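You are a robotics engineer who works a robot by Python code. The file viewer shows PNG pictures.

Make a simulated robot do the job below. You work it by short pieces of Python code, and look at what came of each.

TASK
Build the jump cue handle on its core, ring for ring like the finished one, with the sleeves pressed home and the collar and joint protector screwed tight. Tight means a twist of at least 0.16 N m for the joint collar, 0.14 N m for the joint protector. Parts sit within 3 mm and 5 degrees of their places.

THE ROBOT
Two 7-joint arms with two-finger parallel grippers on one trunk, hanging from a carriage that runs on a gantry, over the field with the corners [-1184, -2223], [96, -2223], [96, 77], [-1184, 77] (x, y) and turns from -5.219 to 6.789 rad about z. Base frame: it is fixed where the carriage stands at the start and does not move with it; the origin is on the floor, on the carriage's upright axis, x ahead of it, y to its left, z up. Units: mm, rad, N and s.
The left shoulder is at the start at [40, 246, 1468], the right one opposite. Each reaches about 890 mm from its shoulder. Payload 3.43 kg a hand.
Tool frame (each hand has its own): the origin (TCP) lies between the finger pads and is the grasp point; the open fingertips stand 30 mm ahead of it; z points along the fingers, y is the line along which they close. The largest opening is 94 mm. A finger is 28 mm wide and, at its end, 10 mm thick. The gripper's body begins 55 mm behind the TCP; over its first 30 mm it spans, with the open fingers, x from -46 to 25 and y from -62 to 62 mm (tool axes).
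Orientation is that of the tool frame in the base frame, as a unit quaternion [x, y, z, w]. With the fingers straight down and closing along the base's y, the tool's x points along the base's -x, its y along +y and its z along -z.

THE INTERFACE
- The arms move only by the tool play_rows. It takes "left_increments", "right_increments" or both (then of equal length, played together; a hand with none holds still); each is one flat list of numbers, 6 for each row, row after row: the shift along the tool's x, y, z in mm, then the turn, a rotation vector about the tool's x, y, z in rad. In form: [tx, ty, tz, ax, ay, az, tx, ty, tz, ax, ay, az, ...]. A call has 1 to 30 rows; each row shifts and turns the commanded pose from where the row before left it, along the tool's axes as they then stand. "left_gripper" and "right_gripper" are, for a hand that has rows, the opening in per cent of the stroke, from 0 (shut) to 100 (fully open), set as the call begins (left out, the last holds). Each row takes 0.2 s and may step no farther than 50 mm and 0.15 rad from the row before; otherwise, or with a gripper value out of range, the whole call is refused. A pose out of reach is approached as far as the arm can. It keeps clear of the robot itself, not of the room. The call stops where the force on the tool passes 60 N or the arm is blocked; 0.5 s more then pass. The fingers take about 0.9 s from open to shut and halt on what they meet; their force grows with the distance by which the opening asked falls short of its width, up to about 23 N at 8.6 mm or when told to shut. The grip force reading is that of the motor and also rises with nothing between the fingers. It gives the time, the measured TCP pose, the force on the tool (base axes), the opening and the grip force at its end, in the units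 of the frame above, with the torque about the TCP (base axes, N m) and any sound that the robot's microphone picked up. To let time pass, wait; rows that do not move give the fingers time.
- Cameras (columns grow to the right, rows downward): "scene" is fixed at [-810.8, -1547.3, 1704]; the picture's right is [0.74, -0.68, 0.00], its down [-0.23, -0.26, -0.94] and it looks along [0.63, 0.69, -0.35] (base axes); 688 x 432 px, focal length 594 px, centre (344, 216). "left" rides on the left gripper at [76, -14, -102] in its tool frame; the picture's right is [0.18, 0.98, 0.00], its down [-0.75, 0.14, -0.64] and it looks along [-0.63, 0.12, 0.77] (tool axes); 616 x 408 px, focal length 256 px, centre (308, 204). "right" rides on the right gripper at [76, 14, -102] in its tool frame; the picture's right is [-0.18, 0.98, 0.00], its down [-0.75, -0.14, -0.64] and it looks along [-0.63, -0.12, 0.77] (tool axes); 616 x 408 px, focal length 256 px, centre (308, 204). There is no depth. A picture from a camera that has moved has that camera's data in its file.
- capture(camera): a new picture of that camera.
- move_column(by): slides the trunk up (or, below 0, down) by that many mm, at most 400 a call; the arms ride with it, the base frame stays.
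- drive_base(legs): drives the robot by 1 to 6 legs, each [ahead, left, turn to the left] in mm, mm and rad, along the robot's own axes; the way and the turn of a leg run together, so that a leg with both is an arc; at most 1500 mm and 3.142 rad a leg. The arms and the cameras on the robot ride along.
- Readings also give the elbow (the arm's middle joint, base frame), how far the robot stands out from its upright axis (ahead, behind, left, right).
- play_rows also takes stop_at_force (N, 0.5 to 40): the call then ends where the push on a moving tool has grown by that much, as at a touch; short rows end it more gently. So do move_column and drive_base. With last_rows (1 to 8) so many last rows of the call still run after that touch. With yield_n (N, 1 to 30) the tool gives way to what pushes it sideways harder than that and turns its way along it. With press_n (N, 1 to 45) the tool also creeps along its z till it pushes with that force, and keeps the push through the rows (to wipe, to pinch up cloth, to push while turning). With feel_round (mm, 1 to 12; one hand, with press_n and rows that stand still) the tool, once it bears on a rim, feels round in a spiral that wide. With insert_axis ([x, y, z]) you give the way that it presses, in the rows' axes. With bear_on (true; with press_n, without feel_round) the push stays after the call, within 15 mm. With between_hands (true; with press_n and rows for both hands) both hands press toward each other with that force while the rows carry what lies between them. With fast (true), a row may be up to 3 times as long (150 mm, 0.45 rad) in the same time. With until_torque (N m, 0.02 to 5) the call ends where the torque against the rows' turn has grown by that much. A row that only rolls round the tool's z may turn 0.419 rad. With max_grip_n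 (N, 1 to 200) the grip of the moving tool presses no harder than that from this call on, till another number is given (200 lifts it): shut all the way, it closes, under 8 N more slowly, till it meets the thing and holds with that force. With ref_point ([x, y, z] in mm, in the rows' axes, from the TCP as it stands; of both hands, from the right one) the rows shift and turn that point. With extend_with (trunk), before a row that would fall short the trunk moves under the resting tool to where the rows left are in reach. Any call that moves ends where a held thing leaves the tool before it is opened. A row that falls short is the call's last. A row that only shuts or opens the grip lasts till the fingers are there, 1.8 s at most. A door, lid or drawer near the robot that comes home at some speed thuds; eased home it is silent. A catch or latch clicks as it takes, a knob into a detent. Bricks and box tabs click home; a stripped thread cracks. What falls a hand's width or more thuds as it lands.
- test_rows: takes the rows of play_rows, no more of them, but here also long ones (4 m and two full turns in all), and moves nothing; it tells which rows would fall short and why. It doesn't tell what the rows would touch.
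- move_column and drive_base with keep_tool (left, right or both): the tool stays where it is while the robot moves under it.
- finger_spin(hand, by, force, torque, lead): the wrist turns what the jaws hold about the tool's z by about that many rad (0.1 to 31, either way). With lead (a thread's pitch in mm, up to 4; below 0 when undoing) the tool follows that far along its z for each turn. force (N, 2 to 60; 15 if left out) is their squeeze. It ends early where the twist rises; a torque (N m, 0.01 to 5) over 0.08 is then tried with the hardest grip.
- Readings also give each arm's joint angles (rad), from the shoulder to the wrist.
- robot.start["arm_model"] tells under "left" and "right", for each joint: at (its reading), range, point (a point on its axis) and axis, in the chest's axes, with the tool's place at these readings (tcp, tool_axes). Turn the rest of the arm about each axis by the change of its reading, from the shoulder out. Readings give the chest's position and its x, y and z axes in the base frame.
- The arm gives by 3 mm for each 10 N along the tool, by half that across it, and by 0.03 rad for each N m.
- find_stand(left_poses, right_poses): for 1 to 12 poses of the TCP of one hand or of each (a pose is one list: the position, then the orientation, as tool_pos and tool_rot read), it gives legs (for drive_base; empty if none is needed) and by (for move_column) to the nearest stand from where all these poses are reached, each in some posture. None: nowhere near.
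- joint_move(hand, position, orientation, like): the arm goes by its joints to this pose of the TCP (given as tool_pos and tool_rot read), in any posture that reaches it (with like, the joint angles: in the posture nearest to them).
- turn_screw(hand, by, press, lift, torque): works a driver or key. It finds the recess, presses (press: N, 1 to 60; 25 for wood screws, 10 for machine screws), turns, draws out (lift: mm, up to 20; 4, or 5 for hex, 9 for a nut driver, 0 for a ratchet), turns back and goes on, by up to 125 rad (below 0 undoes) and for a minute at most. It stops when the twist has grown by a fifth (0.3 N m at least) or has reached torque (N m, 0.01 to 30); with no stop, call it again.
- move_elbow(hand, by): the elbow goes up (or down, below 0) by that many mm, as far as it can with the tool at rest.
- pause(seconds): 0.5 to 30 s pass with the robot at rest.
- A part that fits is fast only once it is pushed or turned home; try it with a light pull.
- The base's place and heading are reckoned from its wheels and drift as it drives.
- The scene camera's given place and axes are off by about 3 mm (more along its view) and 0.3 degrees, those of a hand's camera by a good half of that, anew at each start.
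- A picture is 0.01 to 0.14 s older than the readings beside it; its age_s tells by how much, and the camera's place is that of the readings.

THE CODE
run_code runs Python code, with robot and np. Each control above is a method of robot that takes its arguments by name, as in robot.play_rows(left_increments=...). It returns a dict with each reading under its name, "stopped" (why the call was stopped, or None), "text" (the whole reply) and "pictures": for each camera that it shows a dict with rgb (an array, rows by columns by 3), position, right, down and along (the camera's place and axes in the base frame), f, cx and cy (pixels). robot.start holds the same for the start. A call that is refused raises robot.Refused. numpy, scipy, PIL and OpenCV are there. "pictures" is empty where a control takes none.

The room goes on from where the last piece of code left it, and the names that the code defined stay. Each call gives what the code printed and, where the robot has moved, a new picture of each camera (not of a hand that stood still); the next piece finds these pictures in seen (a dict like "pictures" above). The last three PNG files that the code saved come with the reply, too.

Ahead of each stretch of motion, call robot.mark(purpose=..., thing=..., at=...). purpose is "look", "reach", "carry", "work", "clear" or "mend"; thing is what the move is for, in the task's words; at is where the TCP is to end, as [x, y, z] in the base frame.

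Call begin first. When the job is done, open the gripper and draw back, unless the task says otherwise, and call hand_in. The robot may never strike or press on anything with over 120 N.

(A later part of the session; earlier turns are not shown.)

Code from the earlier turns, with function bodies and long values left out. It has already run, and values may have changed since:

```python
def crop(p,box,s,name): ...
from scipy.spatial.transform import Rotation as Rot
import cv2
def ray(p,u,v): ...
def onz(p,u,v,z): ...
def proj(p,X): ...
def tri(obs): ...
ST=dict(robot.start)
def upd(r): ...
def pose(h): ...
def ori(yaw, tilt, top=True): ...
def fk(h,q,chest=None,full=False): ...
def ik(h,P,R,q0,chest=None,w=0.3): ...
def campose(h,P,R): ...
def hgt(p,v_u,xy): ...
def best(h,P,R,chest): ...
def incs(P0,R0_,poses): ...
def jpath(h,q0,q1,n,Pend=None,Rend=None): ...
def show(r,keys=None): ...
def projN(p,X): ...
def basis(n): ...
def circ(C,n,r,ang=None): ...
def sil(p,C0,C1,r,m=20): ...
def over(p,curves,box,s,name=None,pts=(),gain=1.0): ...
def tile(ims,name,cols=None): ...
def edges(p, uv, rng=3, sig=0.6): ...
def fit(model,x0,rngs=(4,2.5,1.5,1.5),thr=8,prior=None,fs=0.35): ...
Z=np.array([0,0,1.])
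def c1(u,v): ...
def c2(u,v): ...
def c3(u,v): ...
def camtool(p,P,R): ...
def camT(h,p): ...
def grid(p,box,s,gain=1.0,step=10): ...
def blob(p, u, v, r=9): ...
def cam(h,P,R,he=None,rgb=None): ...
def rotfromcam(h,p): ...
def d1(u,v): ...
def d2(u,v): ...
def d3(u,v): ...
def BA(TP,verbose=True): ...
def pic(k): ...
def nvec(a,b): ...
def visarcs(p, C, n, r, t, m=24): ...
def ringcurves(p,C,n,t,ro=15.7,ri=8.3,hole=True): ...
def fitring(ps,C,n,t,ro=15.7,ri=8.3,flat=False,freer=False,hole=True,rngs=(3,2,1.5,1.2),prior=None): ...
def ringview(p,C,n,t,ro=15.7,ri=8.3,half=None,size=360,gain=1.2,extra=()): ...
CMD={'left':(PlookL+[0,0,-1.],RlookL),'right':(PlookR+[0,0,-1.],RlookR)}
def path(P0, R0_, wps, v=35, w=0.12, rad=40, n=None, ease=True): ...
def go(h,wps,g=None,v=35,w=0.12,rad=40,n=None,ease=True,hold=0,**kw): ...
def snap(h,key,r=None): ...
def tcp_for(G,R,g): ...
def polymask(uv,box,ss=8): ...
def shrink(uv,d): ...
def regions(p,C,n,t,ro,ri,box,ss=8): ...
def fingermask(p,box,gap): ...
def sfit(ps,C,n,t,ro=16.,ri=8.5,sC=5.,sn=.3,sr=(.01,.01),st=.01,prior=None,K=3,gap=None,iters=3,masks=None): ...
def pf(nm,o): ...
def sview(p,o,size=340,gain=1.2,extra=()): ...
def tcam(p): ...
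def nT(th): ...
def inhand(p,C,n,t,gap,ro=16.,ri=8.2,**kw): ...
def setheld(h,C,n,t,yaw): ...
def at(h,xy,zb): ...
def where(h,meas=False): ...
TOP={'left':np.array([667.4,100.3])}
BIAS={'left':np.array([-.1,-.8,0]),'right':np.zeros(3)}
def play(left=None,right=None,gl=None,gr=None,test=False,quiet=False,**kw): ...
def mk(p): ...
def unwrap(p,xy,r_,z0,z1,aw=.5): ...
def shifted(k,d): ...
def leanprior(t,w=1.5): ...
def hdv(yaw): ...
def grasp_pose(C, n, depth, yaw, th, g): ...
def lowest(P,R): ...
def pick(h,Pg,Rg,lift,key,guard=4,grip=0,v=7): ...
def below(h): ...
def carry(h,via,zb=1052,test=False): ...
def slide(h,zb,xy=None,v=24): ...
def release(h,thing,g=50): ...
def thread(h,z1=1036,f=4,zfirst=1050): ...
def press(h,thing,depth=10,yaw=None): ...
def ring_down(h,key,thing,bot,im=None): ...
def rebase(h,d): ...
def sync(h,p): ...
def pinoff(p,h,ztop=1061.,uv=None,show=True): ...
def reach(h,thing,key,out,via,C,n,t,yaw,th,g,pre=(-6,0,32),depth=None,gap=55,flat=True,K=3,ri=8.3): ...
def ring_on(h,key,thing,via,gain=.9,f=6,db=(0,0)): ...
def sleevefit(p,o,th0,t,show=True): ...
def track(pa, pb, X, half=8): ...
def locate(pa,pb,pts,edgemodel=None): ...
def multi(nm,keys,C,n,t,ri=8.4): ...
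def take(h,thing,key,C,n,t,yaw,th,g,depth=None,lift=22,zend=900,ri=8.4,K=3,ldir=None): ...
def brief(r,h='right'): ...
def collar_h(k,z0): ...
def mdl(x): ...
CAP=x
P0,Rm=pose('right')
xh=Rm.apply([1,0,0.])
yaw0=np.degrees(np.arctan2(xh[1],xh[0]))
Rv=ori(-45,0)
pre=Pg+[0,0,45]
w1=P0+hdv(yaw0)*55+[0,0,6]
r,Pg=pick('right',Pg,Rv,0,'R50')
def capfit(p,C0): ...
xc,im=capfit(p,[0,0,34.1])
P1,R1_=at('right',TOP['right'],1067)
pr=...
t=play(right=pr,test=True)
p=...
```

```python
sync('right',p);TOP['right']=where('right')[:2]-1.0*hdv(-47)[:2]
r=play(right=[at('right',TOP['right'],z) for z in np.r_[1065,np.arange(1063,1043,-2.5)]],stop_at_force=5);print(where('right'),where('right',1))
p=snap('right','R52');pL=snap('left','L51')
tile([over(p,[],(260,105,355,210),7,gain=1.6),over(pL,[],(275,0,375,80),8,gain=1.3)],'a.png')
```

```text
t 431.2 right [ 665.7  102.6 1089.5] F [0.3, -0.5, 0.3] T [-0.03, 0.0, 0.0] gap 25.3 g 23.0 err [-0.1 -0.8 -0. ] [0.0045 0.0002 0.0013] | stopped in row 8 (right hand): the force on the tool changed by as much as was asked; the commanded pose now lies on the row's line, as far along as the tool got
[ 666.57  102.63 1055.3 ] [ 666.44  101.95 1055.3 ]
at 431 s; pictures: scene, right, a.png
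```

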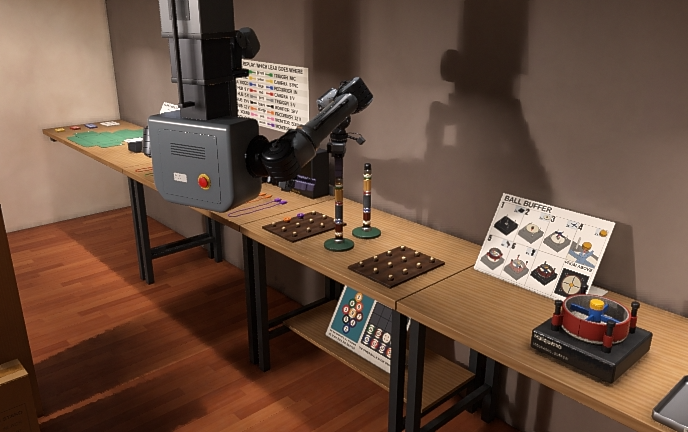

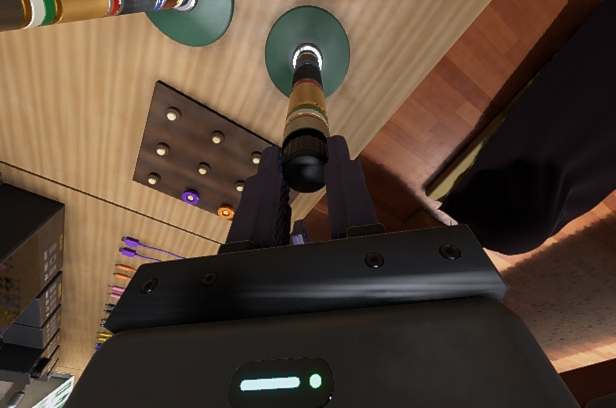

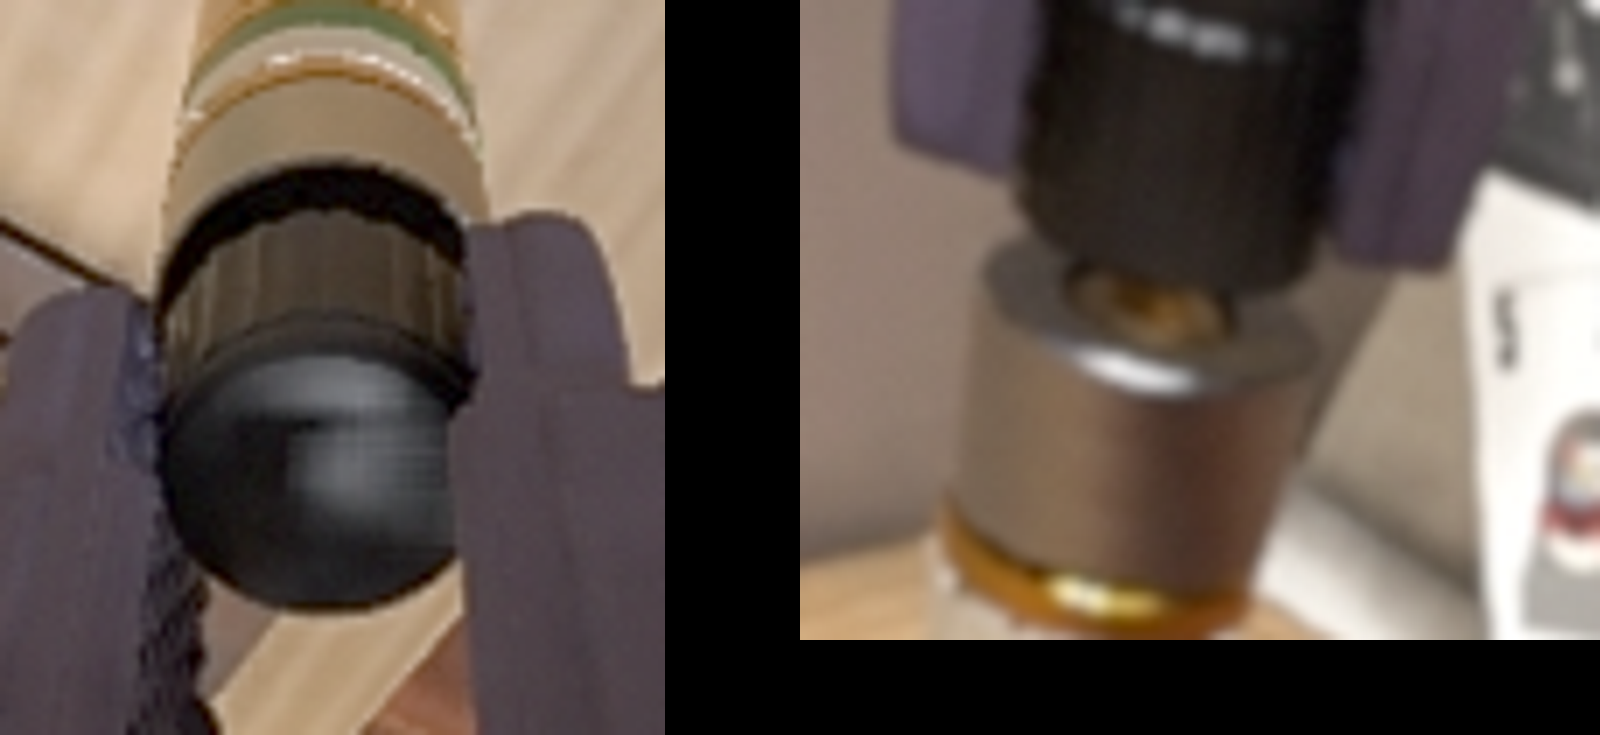

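```python
robot.mark(purpose='work',thing='joint protector',at=[666.5,102.2,1081.])
r=brief(robot.play_rows(right_increments=[0,0,0,0,0,0]*2+[0,0,0,0,0,.145]*15,press_n=5,until_torque=0.11,ref_point=[1.1,0,0]))
CMD['right']=pose('right');print(where('right',1),pose('right')[1].apply([0,0,1.]),r['right_joint angles'])
p=snap('right','R53');pL=snap('left','L52');xc,im=capfit(p,[1.1,0,34.2])
tile([over(p,[],(260,105,355,210),7,gain=1.6),over(pL,[],(275,0,375,80),8,gain=1.3)],'a.png')
```

```text
t 435.1 [667.6, 101.9, 1088.7] F [-1.7, -1.0, 5.3] T [-0.02, 0.06, 0.01] gap 25.3 g 22.3 q7 2.738 | right joints allow a turn about the tool's z of: [0.175, -5.934]
[ 666.51  101.74 1054.5 ] [ 0.  0. -1.] [1.96, 0.424, -1.876, 1.435, -1.485, 0.368, 2.738]
cap bottom in tool [ 1.32 -0.11 34.13] 0.15
at 435 s; pictures: scene, right, a.png
```

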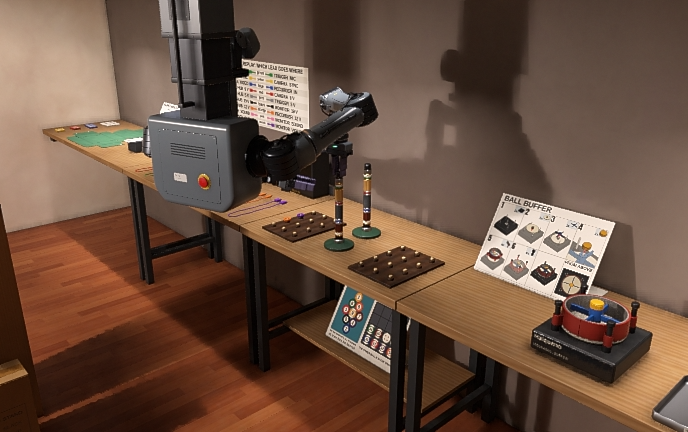

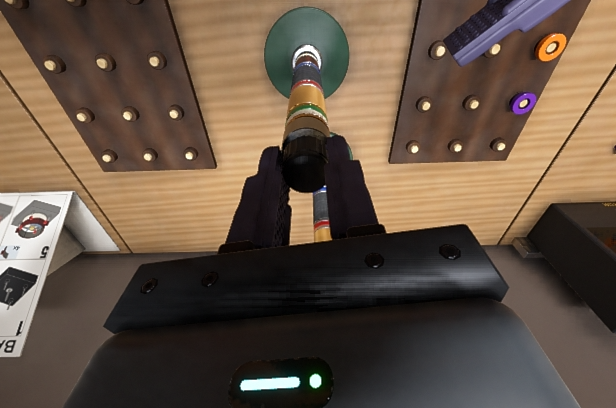

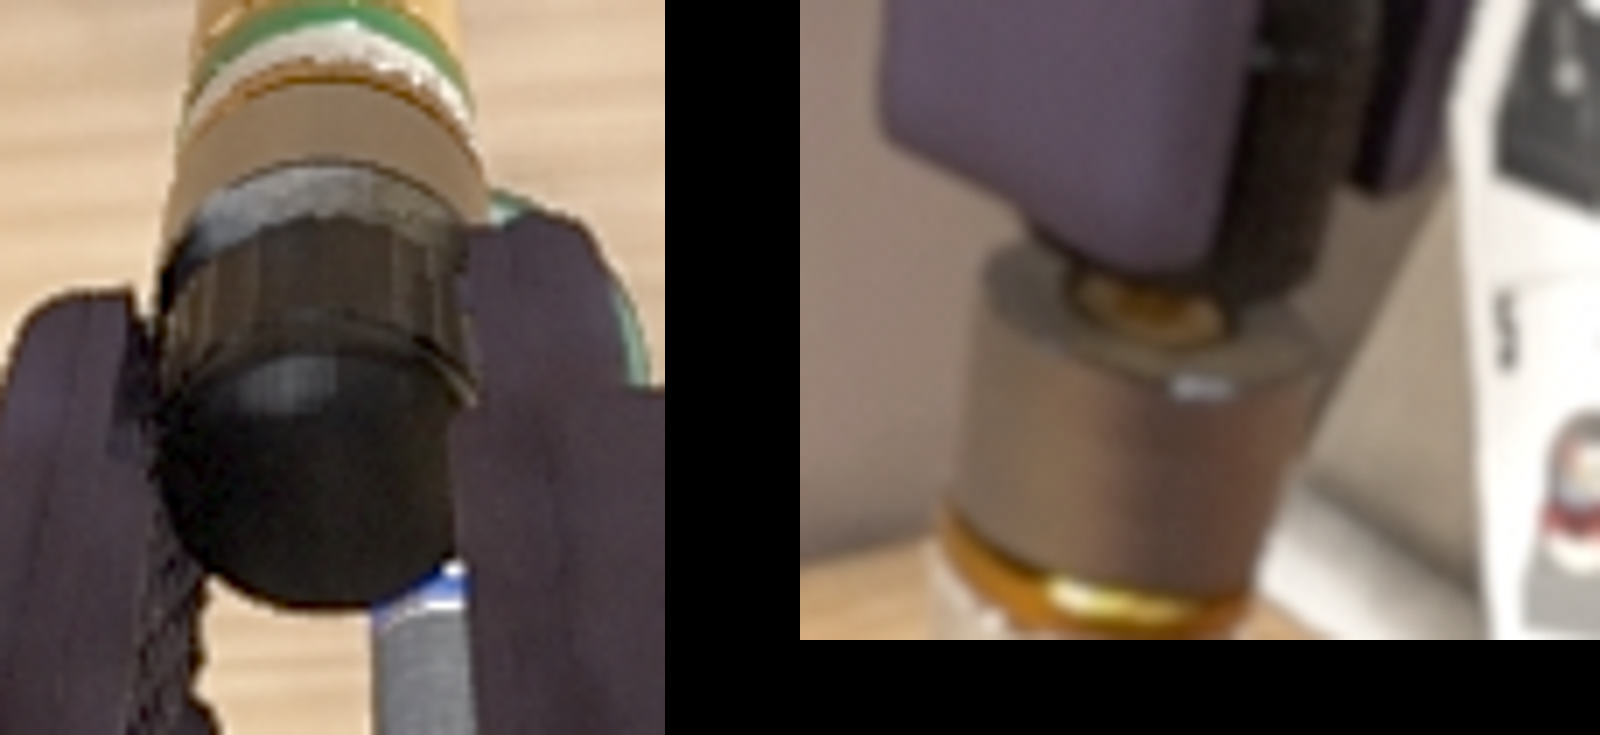

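```python
print(pose('right')[0], pose('right')[1].as_matrix().round(4))
pl=snap('left','L54'); pr=snap('right','R54')
from PIL import Image
im=Image.fromarray(pl['rgb']).crop((255,0,395,110)).resize((980,770),Image.LANCZOS); im.save('l54.png')
Image.fromarray(pr['rgb']).resize((1232,816),Image.LANCZOS).save('r54.png')
```

```text
[ 667.6  101.9 1088.7] [[-0.989  -0.1476  0.    ]
 [-0.1476  0.989   0.    ]
 [-0.      0.     -1.    ]]
at 435 s; pictures: l54.png, r54.png
```

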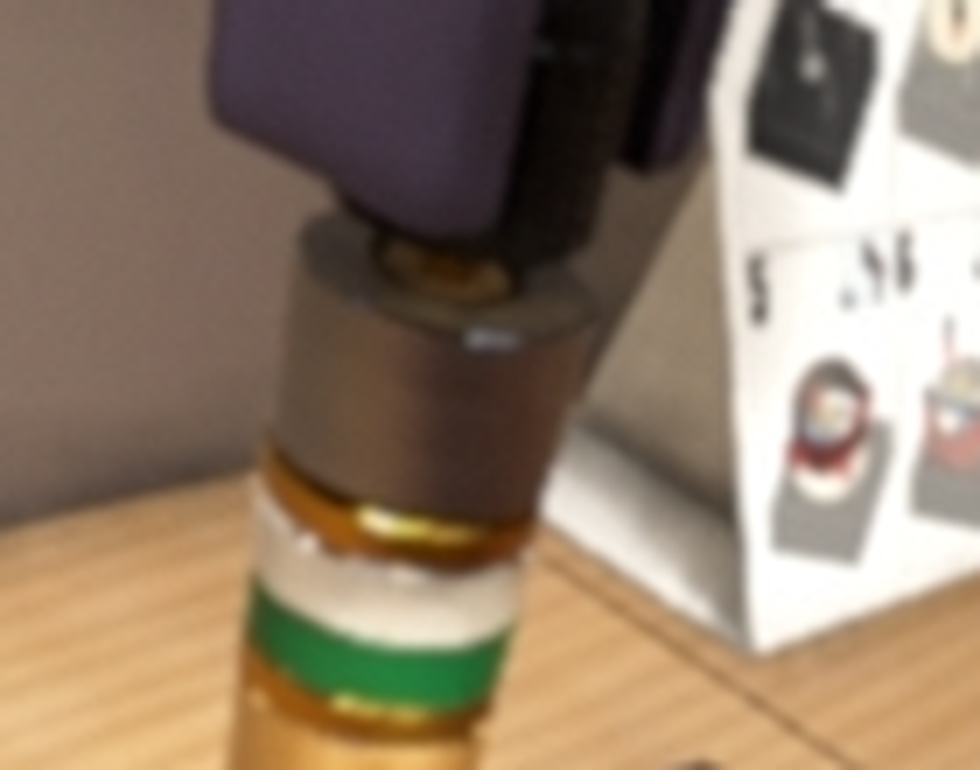

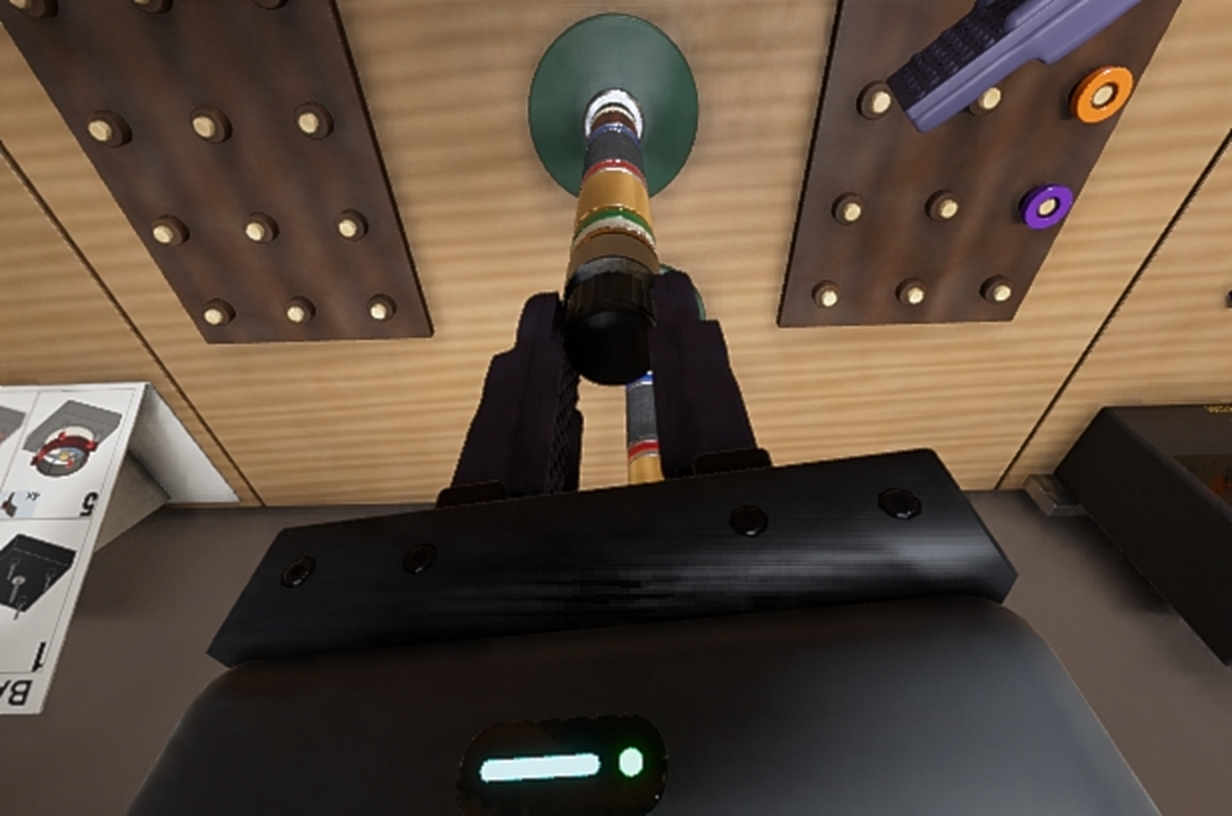

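```python
robot.mark(purpose='work',thing='joint protector',at=[666.5,101.9,1081.5])
CMD['right']=pose('right')
r=robot.play_rows(right_increments=[0,0,0,0,0,0, 0.6,0,0,0,0,0, 0.55,0,0,0,0,0],right_gripper=38); brief(r)
CMD['right']=pose('right')
r=brief(robot.finger_spin(hand='right',by=31,force=15,torque=0.21,lead=1.5))
CMD['right']=pose('right')
pl=snap('left','L55')
im=Image.fromarray(pl['rgb']).crop((255,0,395,110)).resize((980,770),Image.LANCZOS); im.save('l55.png')
```

```text
t 437.0 [667.6, 100.8, 1085.8] F [0.0, -0.1, -0.1] T [0.0, 0.0, -0.03] gap 35.3 g 0.0 q7 2.759 | right joints allow a turn about the tool's z of: [0.175, -5.934]
t 504.6 [666.5, 102.6, 1080.0] F [-0.7, 0.1, -0.6] T [0.0, 0.04, -0.03] gap 40.6 g 0.2 q7 2.59 | fingers rolled: 18.675 / strokes: 7
at 505 s; pictures: scene, right, l55.png
```

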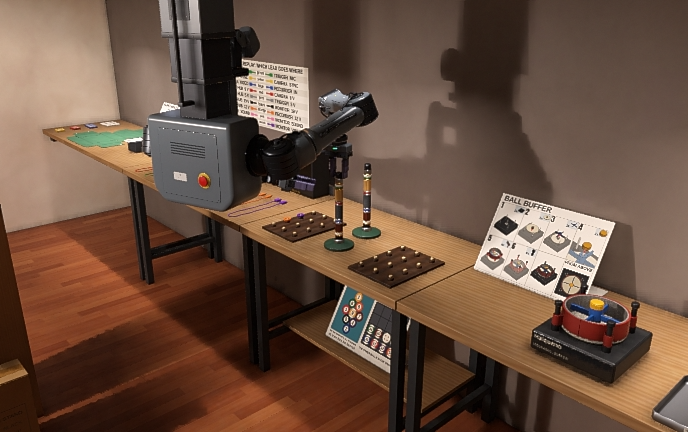

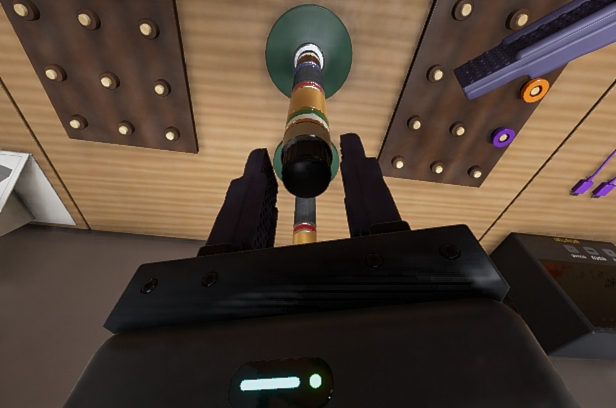

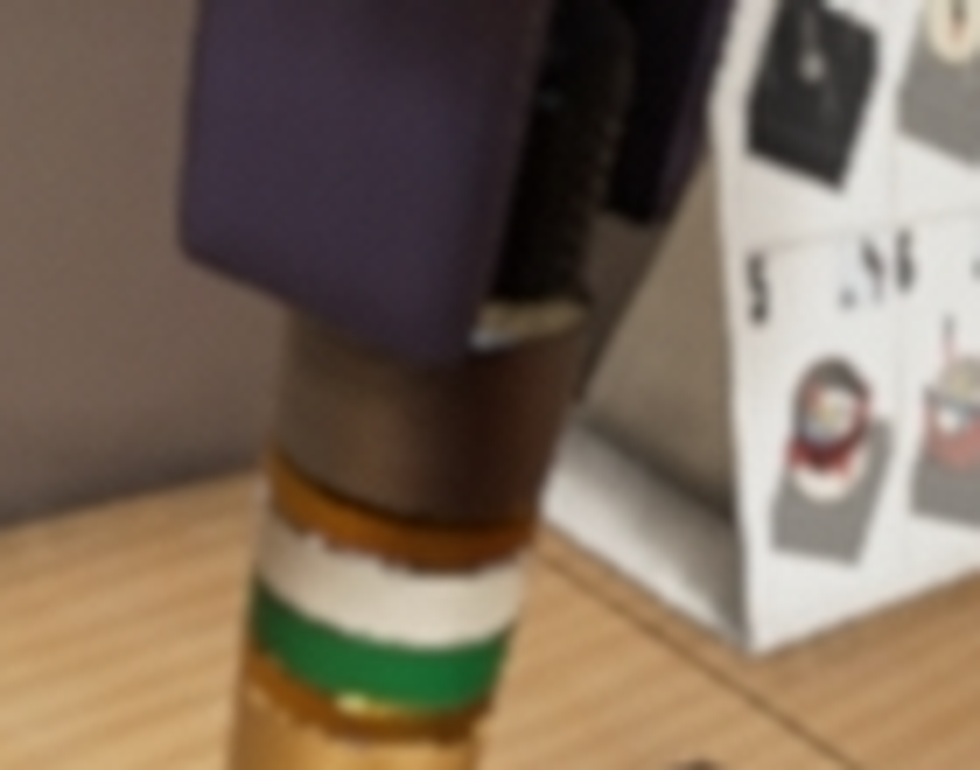

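```python
pr=snap('right','R55')
def circ(x,y,z,r): 
    t=np.linspace(0,2*np.pi,73); return np.c_[x+r*np.cos(t),y+r*np.sin(t),np.full_like(t,z)]
ims=[]
for zb in (1046.6,1048.6,1050.6):
    ims.append(over(pl,[circ(666.5,102.1,zb,13.85)],(310,15,355,60),10,gain=2.0))
ims.append(over(pl,[],(310,15,355,60),10,gain=2.0))
tile(ims,'a.png')
ims=[]
for zb in (1046.6,1048.6,1050.6):
    ims.append(over(pr,[circ(666.5,102.1,zb,13.85),circ(666.5,102.1,zb+19.7,13.85)],(270,110,345,205),6,gain=2.0))
ims.append(over(pr,[],(270,110,345,205),6,gain=2.0))
tile(ims,'b.png')
```

```text
at 505 s; pictures: a.png, b.png
```

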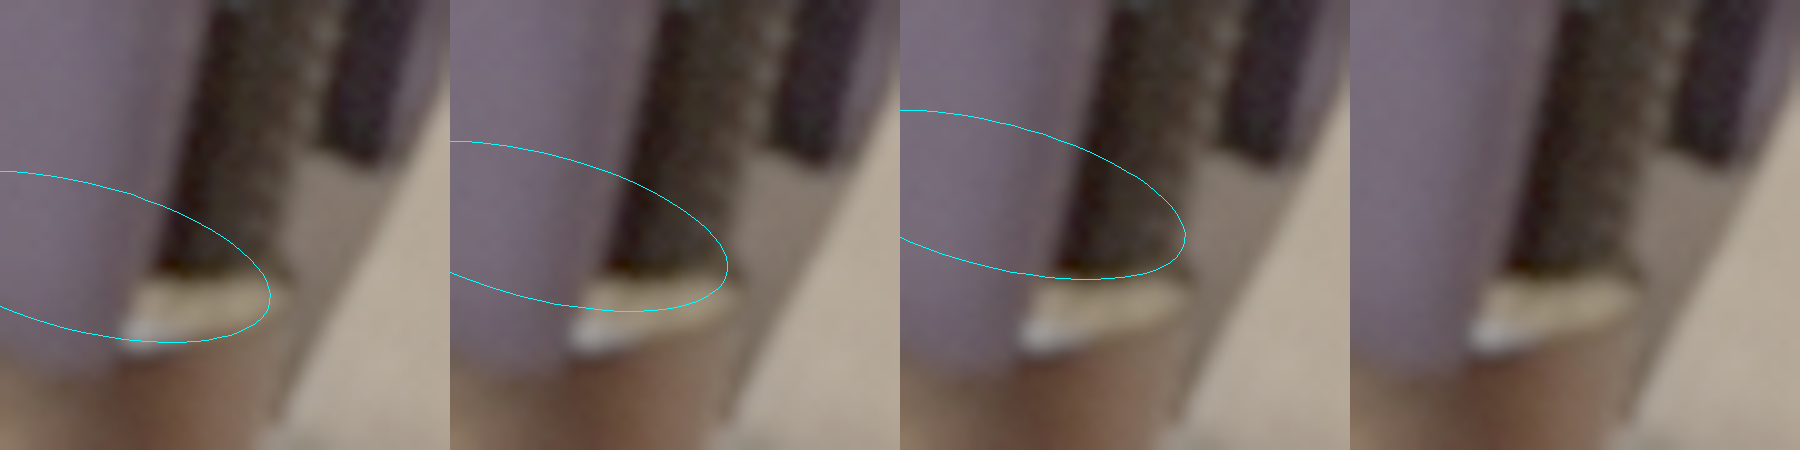

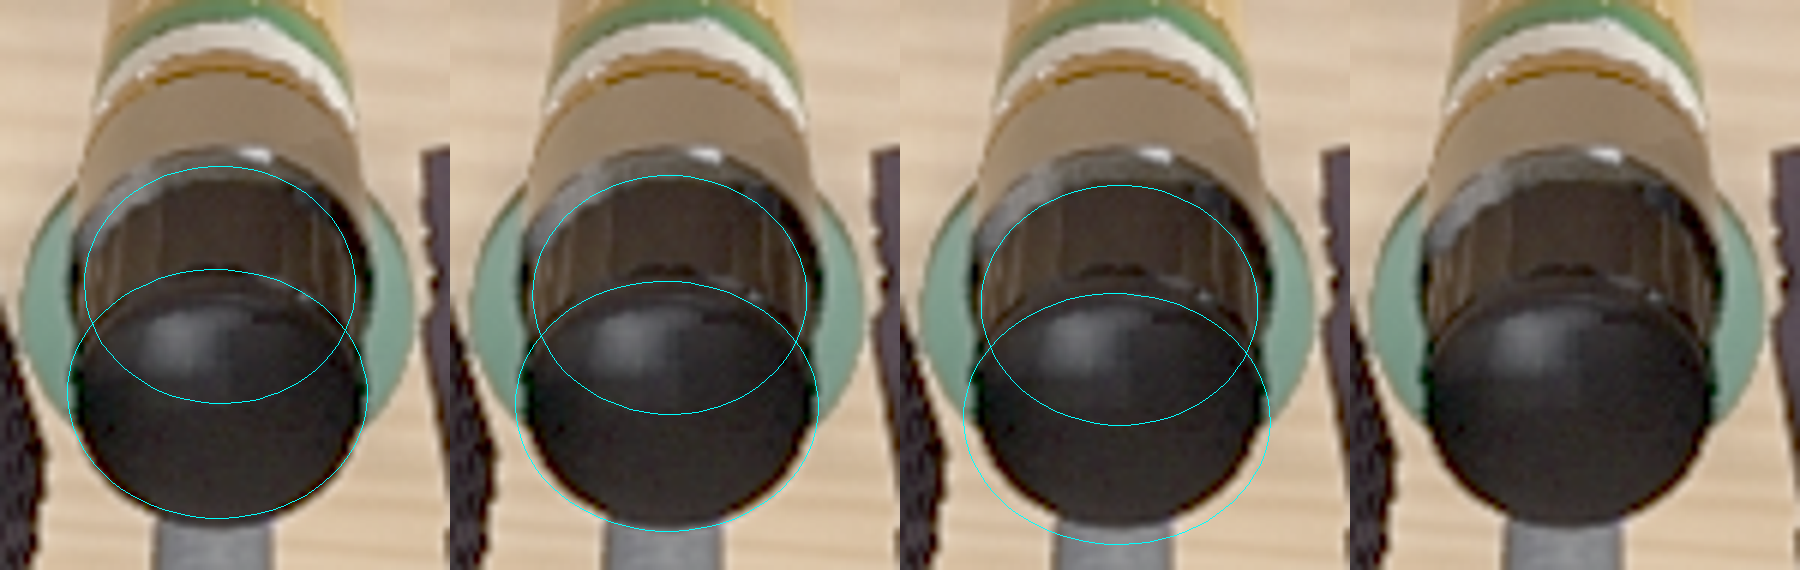

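```python
robot.mark(purpose='work',thing='joint protector',at=[666.5,102.1,1080.5])
r=robot.play_rows(right_increments=[0,0,-2,0,0,0, 0,0,-2,0,0,0]); brief(r)
r=brief(robot.finger_spin(hand='right',by=25,force=15,torque=0.21,lead=1.5))
CMD['right']=pose('right')
print(r['text'])
pl=snap('left','L56');pr=snap('right','R56')
im=Image.fromarray(pl['rgb']).crop((255,0,395,110)).resize((980,770),Image.LANCZOS); im.save('l56.png')
ims=[]
for zb in (1046.6,1048.6):
    ims.append(over(pr,[circ(666.5,102.1,zb,13.85),circ(666.5,102.1,zb+19.7,13.85)],(270,100,345,205),6,gain=2.0))
ims.append(over(pr,[],(270,100,345,205),6,gain=2.0))
tile(ims,'b.png')
```

```text
t 505.5 [665.7, 102.7, 1085.0] F [0.8, 0.1, -0.4] T [-0.01, 0.04, 0.01] gap 40.6 g 0.1 q7 2.602 | right joints allow a turn about the tool's z of: [0.349, -5.934]
t 537.1 [665.9, 102.0, 1083.6] F [-0.5, 0.9, -0.7] T [0.0, 0.0, 0.0] gap 40.8 g 0.0 q7 -0.407 | fingers rolled: 4.084 / strokes: 4 / stopped: the twist at the wrist rose to the torque asked for
time: 537.1
left_tool_pos: [577.1, 190.1, 1021.5]
left_tool_rot: [0.718, -0.299, 0.58, 0.243]
left_force: [-0.7, -0.8, -0.7]
left_mean force: [0.16, 0.04, 0.09]
left_torque: [-0.05, 0.01, 0.02]
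left_finger_gap: 52.1
left_grasp_force: 0.0
left_joint angles: [1.339, 0.702, -1.864, 1.955, 0.18, -0.148, -1.874]
left_elbow: [231.0, 588.0, 1179.2]
right_tool_pos: [665.9, 102.0, 1083.6]
right_tool_rot: [0.994, 0.113, 0.005, 0.001]
right_force: [-0.5, 0.9, -0.7]
right_mean force: [-0.15, 0.31, -0.01]
right_torque: [0.0, 0.0, 0.0]
right_finger_gap: 40.8
right_grasp_force: 0.0
right_joint angles: [2.07, 0.396, -2.063, 1.497, -1.321, 0.466, -0.407]
right_elbow: [517.4, -149.7, 1389.7]
trunk travel left (down, up): [-563.0, 218.0]
robot x, y, heading: [91.3, 69.6, 0.343]
stands out: [654.0, 94.0, 516.0, 433.0]
chest position: [91.6, 69.1, 1250.5]
chest axes: [[0.9419, 0.3359, 0.0], [-0.3359, 0.9419, 0.0], [0.0, 0.0, 1.0]]
fingers rolled: 4.084
strokes: 4
stopped: the twist at the wrist rose to the torque asked for
at 537 s; pictures: scene, right, l56.png, b.png
```

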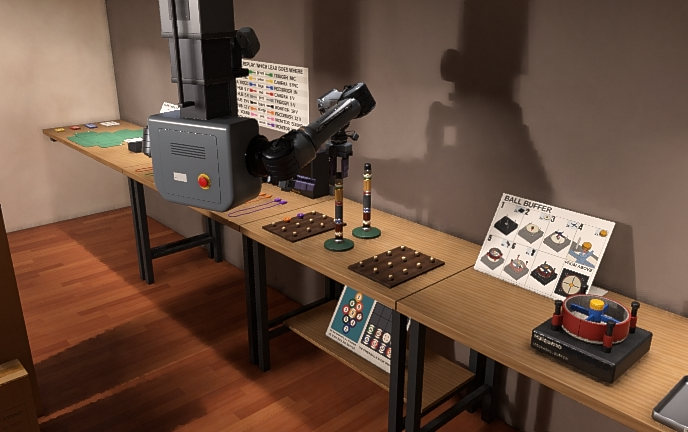

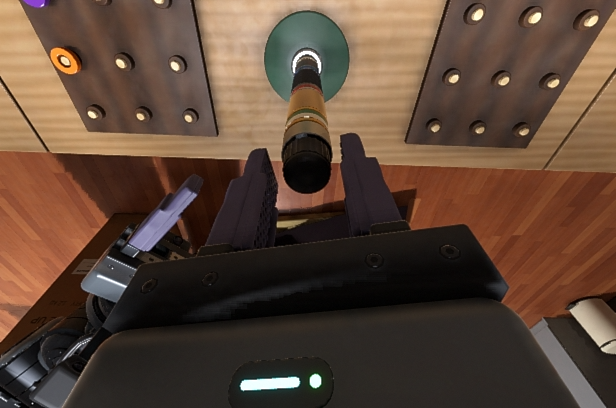

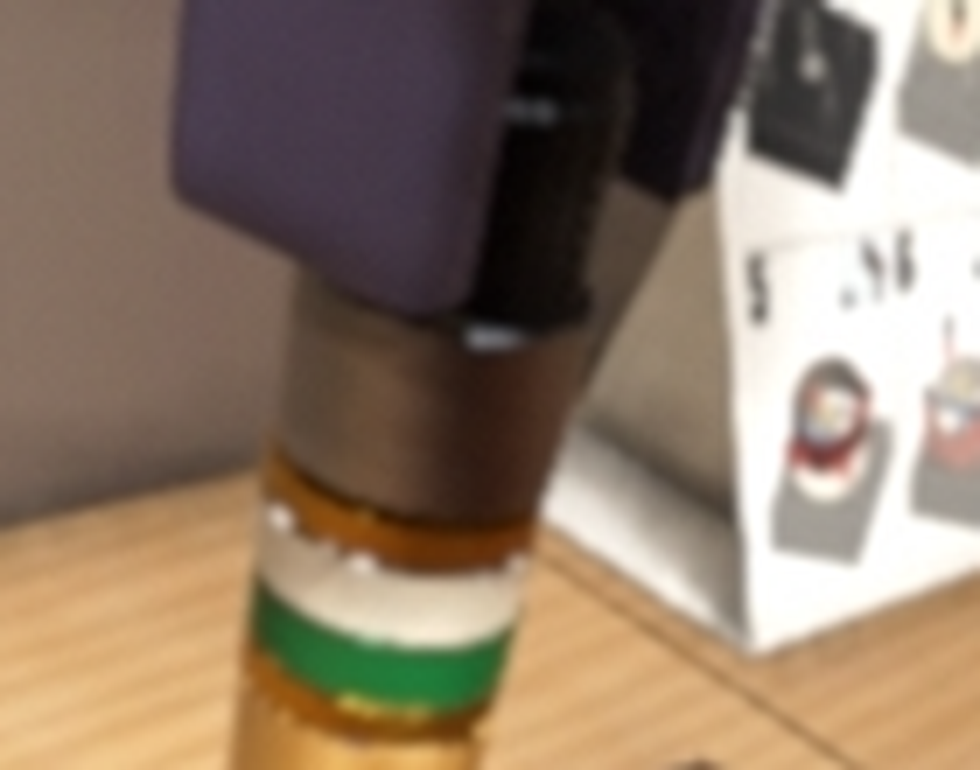

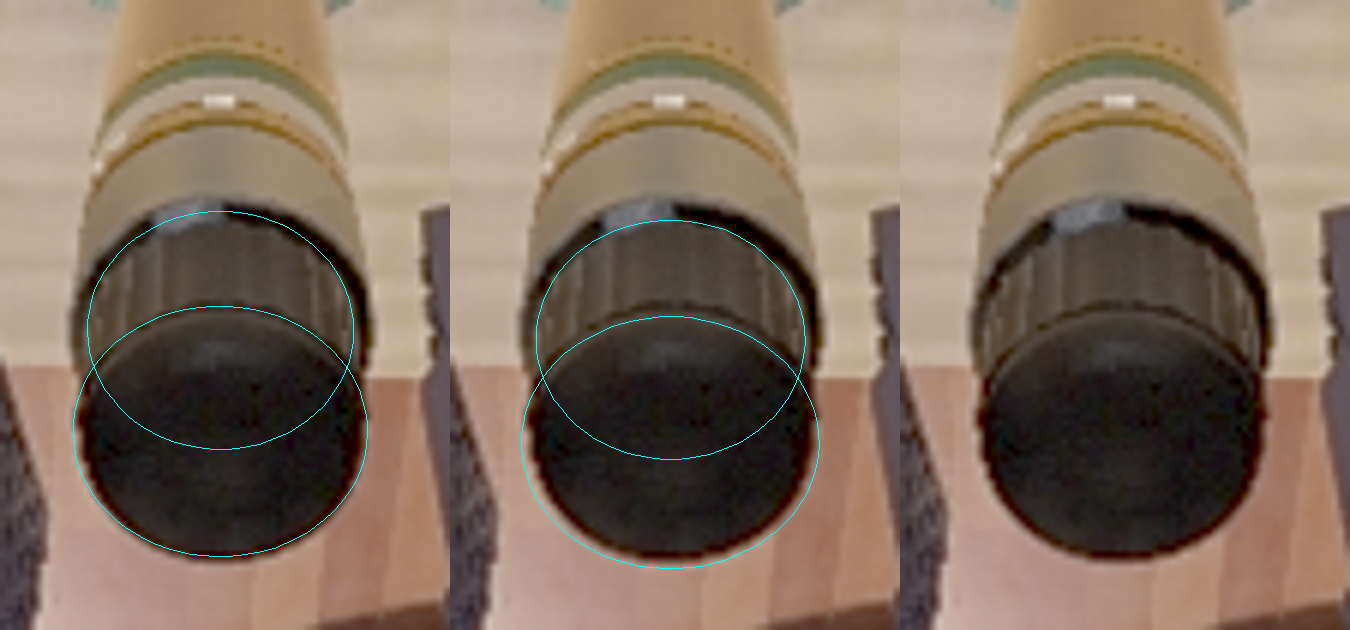

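```python
def avg(h,n=6):
    return np.mean([robot.capture(camera=h)['pictures'][h]['rgb'].astype(float) for _ in range(n)],0).round().astype(np.uint8)
pl2=dict(pl);pl2['rgb']=avg('left');pr2=dict(pr);pr2['rgb']=avg('right')
ims=[]
for zb in (1046.6,1048.0):
    ims.append(over(pl2,[circ(666.5,102.1,zb,13.85),circ(666.5,102.1,zb+19.7,12.85)],(290,0,355,65),9,gain=2.4))
ims.append(over(pl2,[],(290,0,355,65),9,gain=2.4))
tile(ims,'a.png')
ims=[]
for k in ('L54','L55','L56'):
    ims.append(over(pic(k),[],(290,0,355,65),9,gain=2.4))
tile(ims,'c.png')
over(pr2,[],(275,110,340,200),12,'b.png',gain=2.2)
print(pl2['position'],pr2['position'])
```

```text
[ 529.60613512  258.60950101 1117.49591217] [ 744.60320123  104.95446546 1189.13961147]
at 537 s; pictures: a.png, c.png, b.png
```

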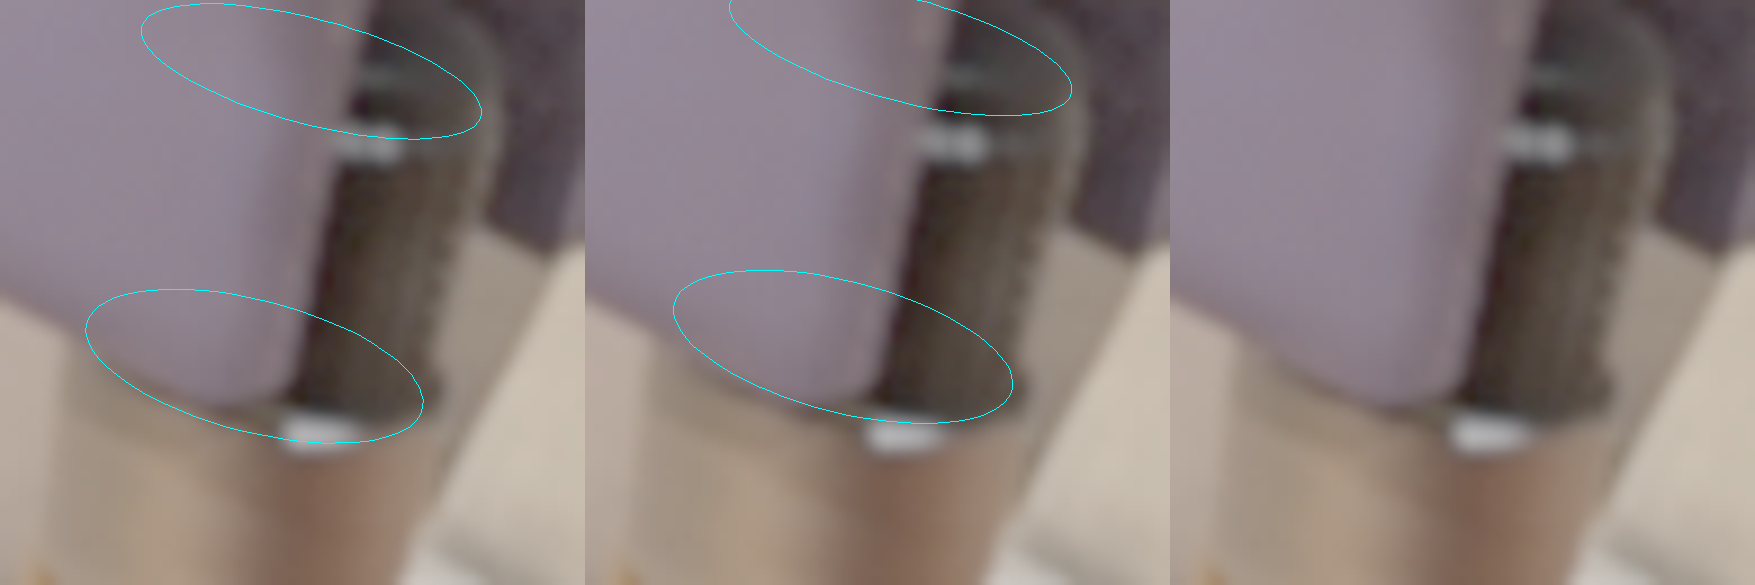

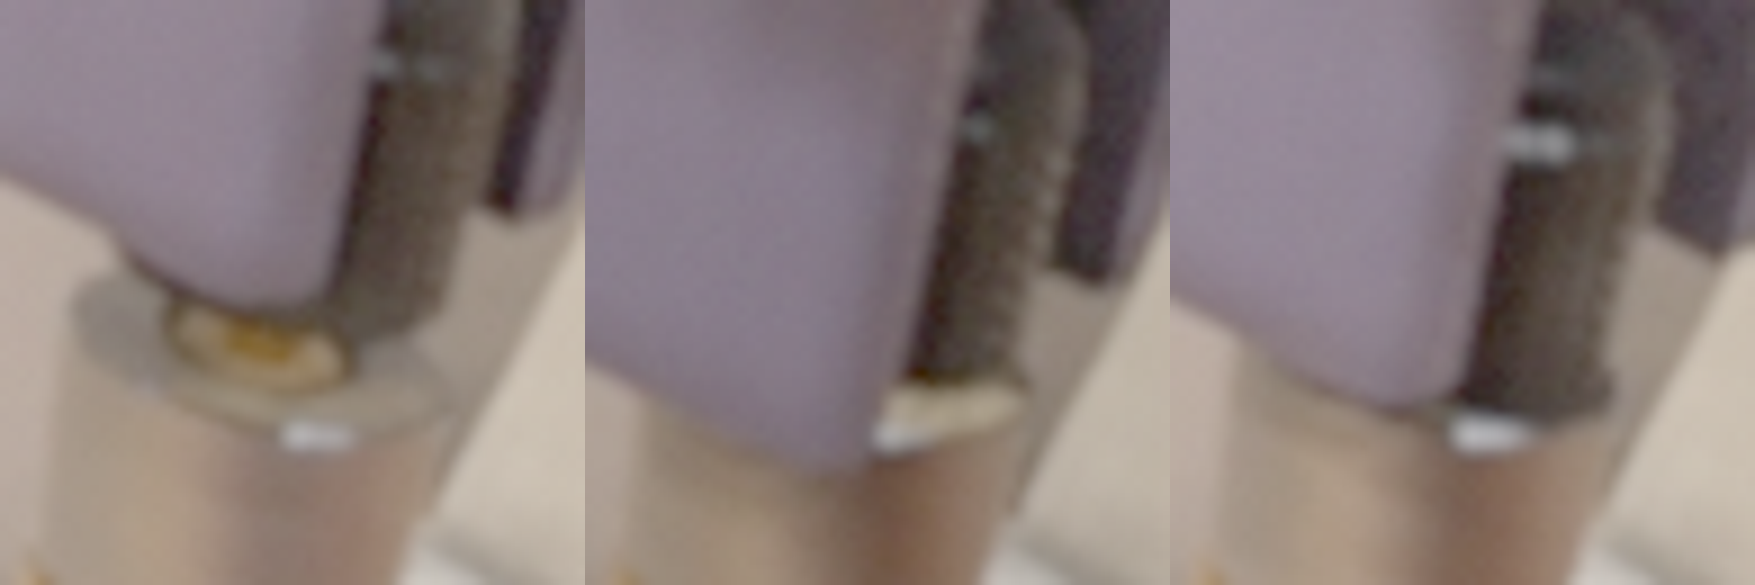

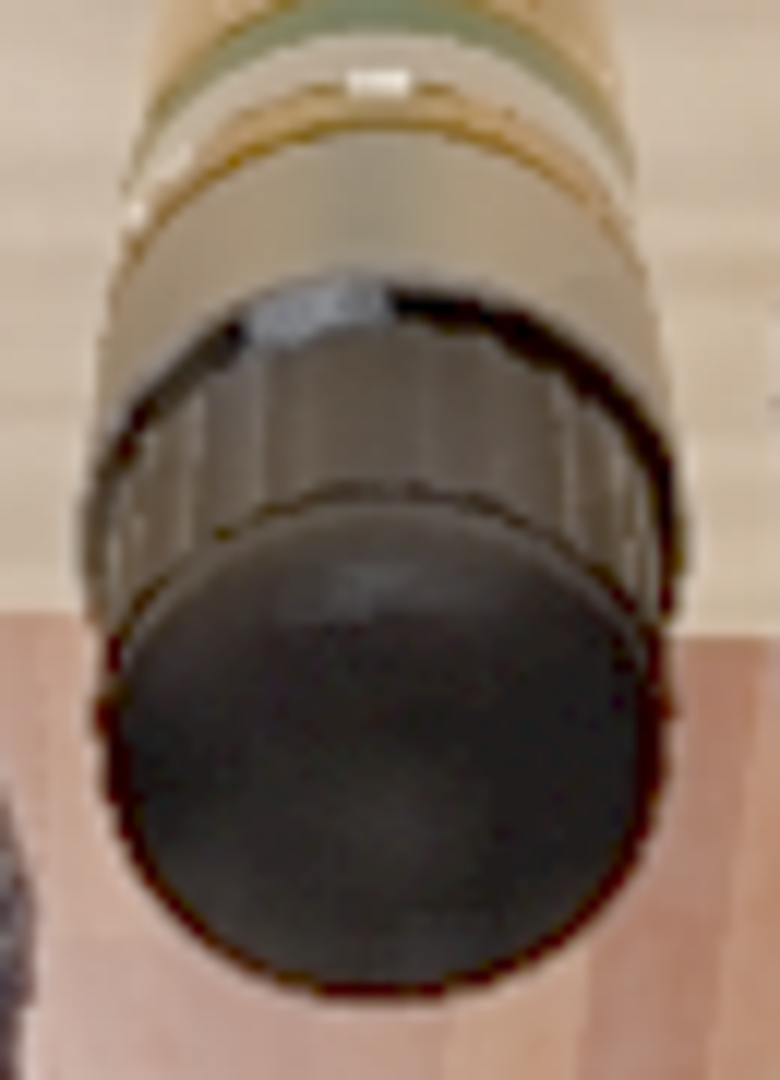

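```python
CMD['right']=pose('right');P,R=CMD['right']
wps=[(P+[0,0,65],R),(P+[-70,-130,85],R)]
play(right=path(P,R,wps,25,0.12,25),test=True)
robot.mark(purpose='clear',thing='joint protector',at=[float(v) for v in wps[-1][0]])
r=go('right',wps,g=100,v=25,rad=25)
pl=snap('left','L57');pl2=dict(pl);pl2['rgb']=avg('left')
over(pl2,[],(280,0,365,80),11,'a.png',gain=2.0)
Image.fromarray(pl2['rgb']).resize((1540,1020),Image.LANCZOS).save('l57.png')
```

```text
test 11 every row is in reach
t 539.6 right [ 594.9  -27.3 1169. ] F [-0.1, 0.0, -0.1] T [0.02, -0.03, -0.01] gap 93.8 g 0.0 err [-1.   0.7  0.4] [ 0.0022 -0.0018  0.    ] |
at 540 s; pictures: scene, right, a.png, l57.png
```

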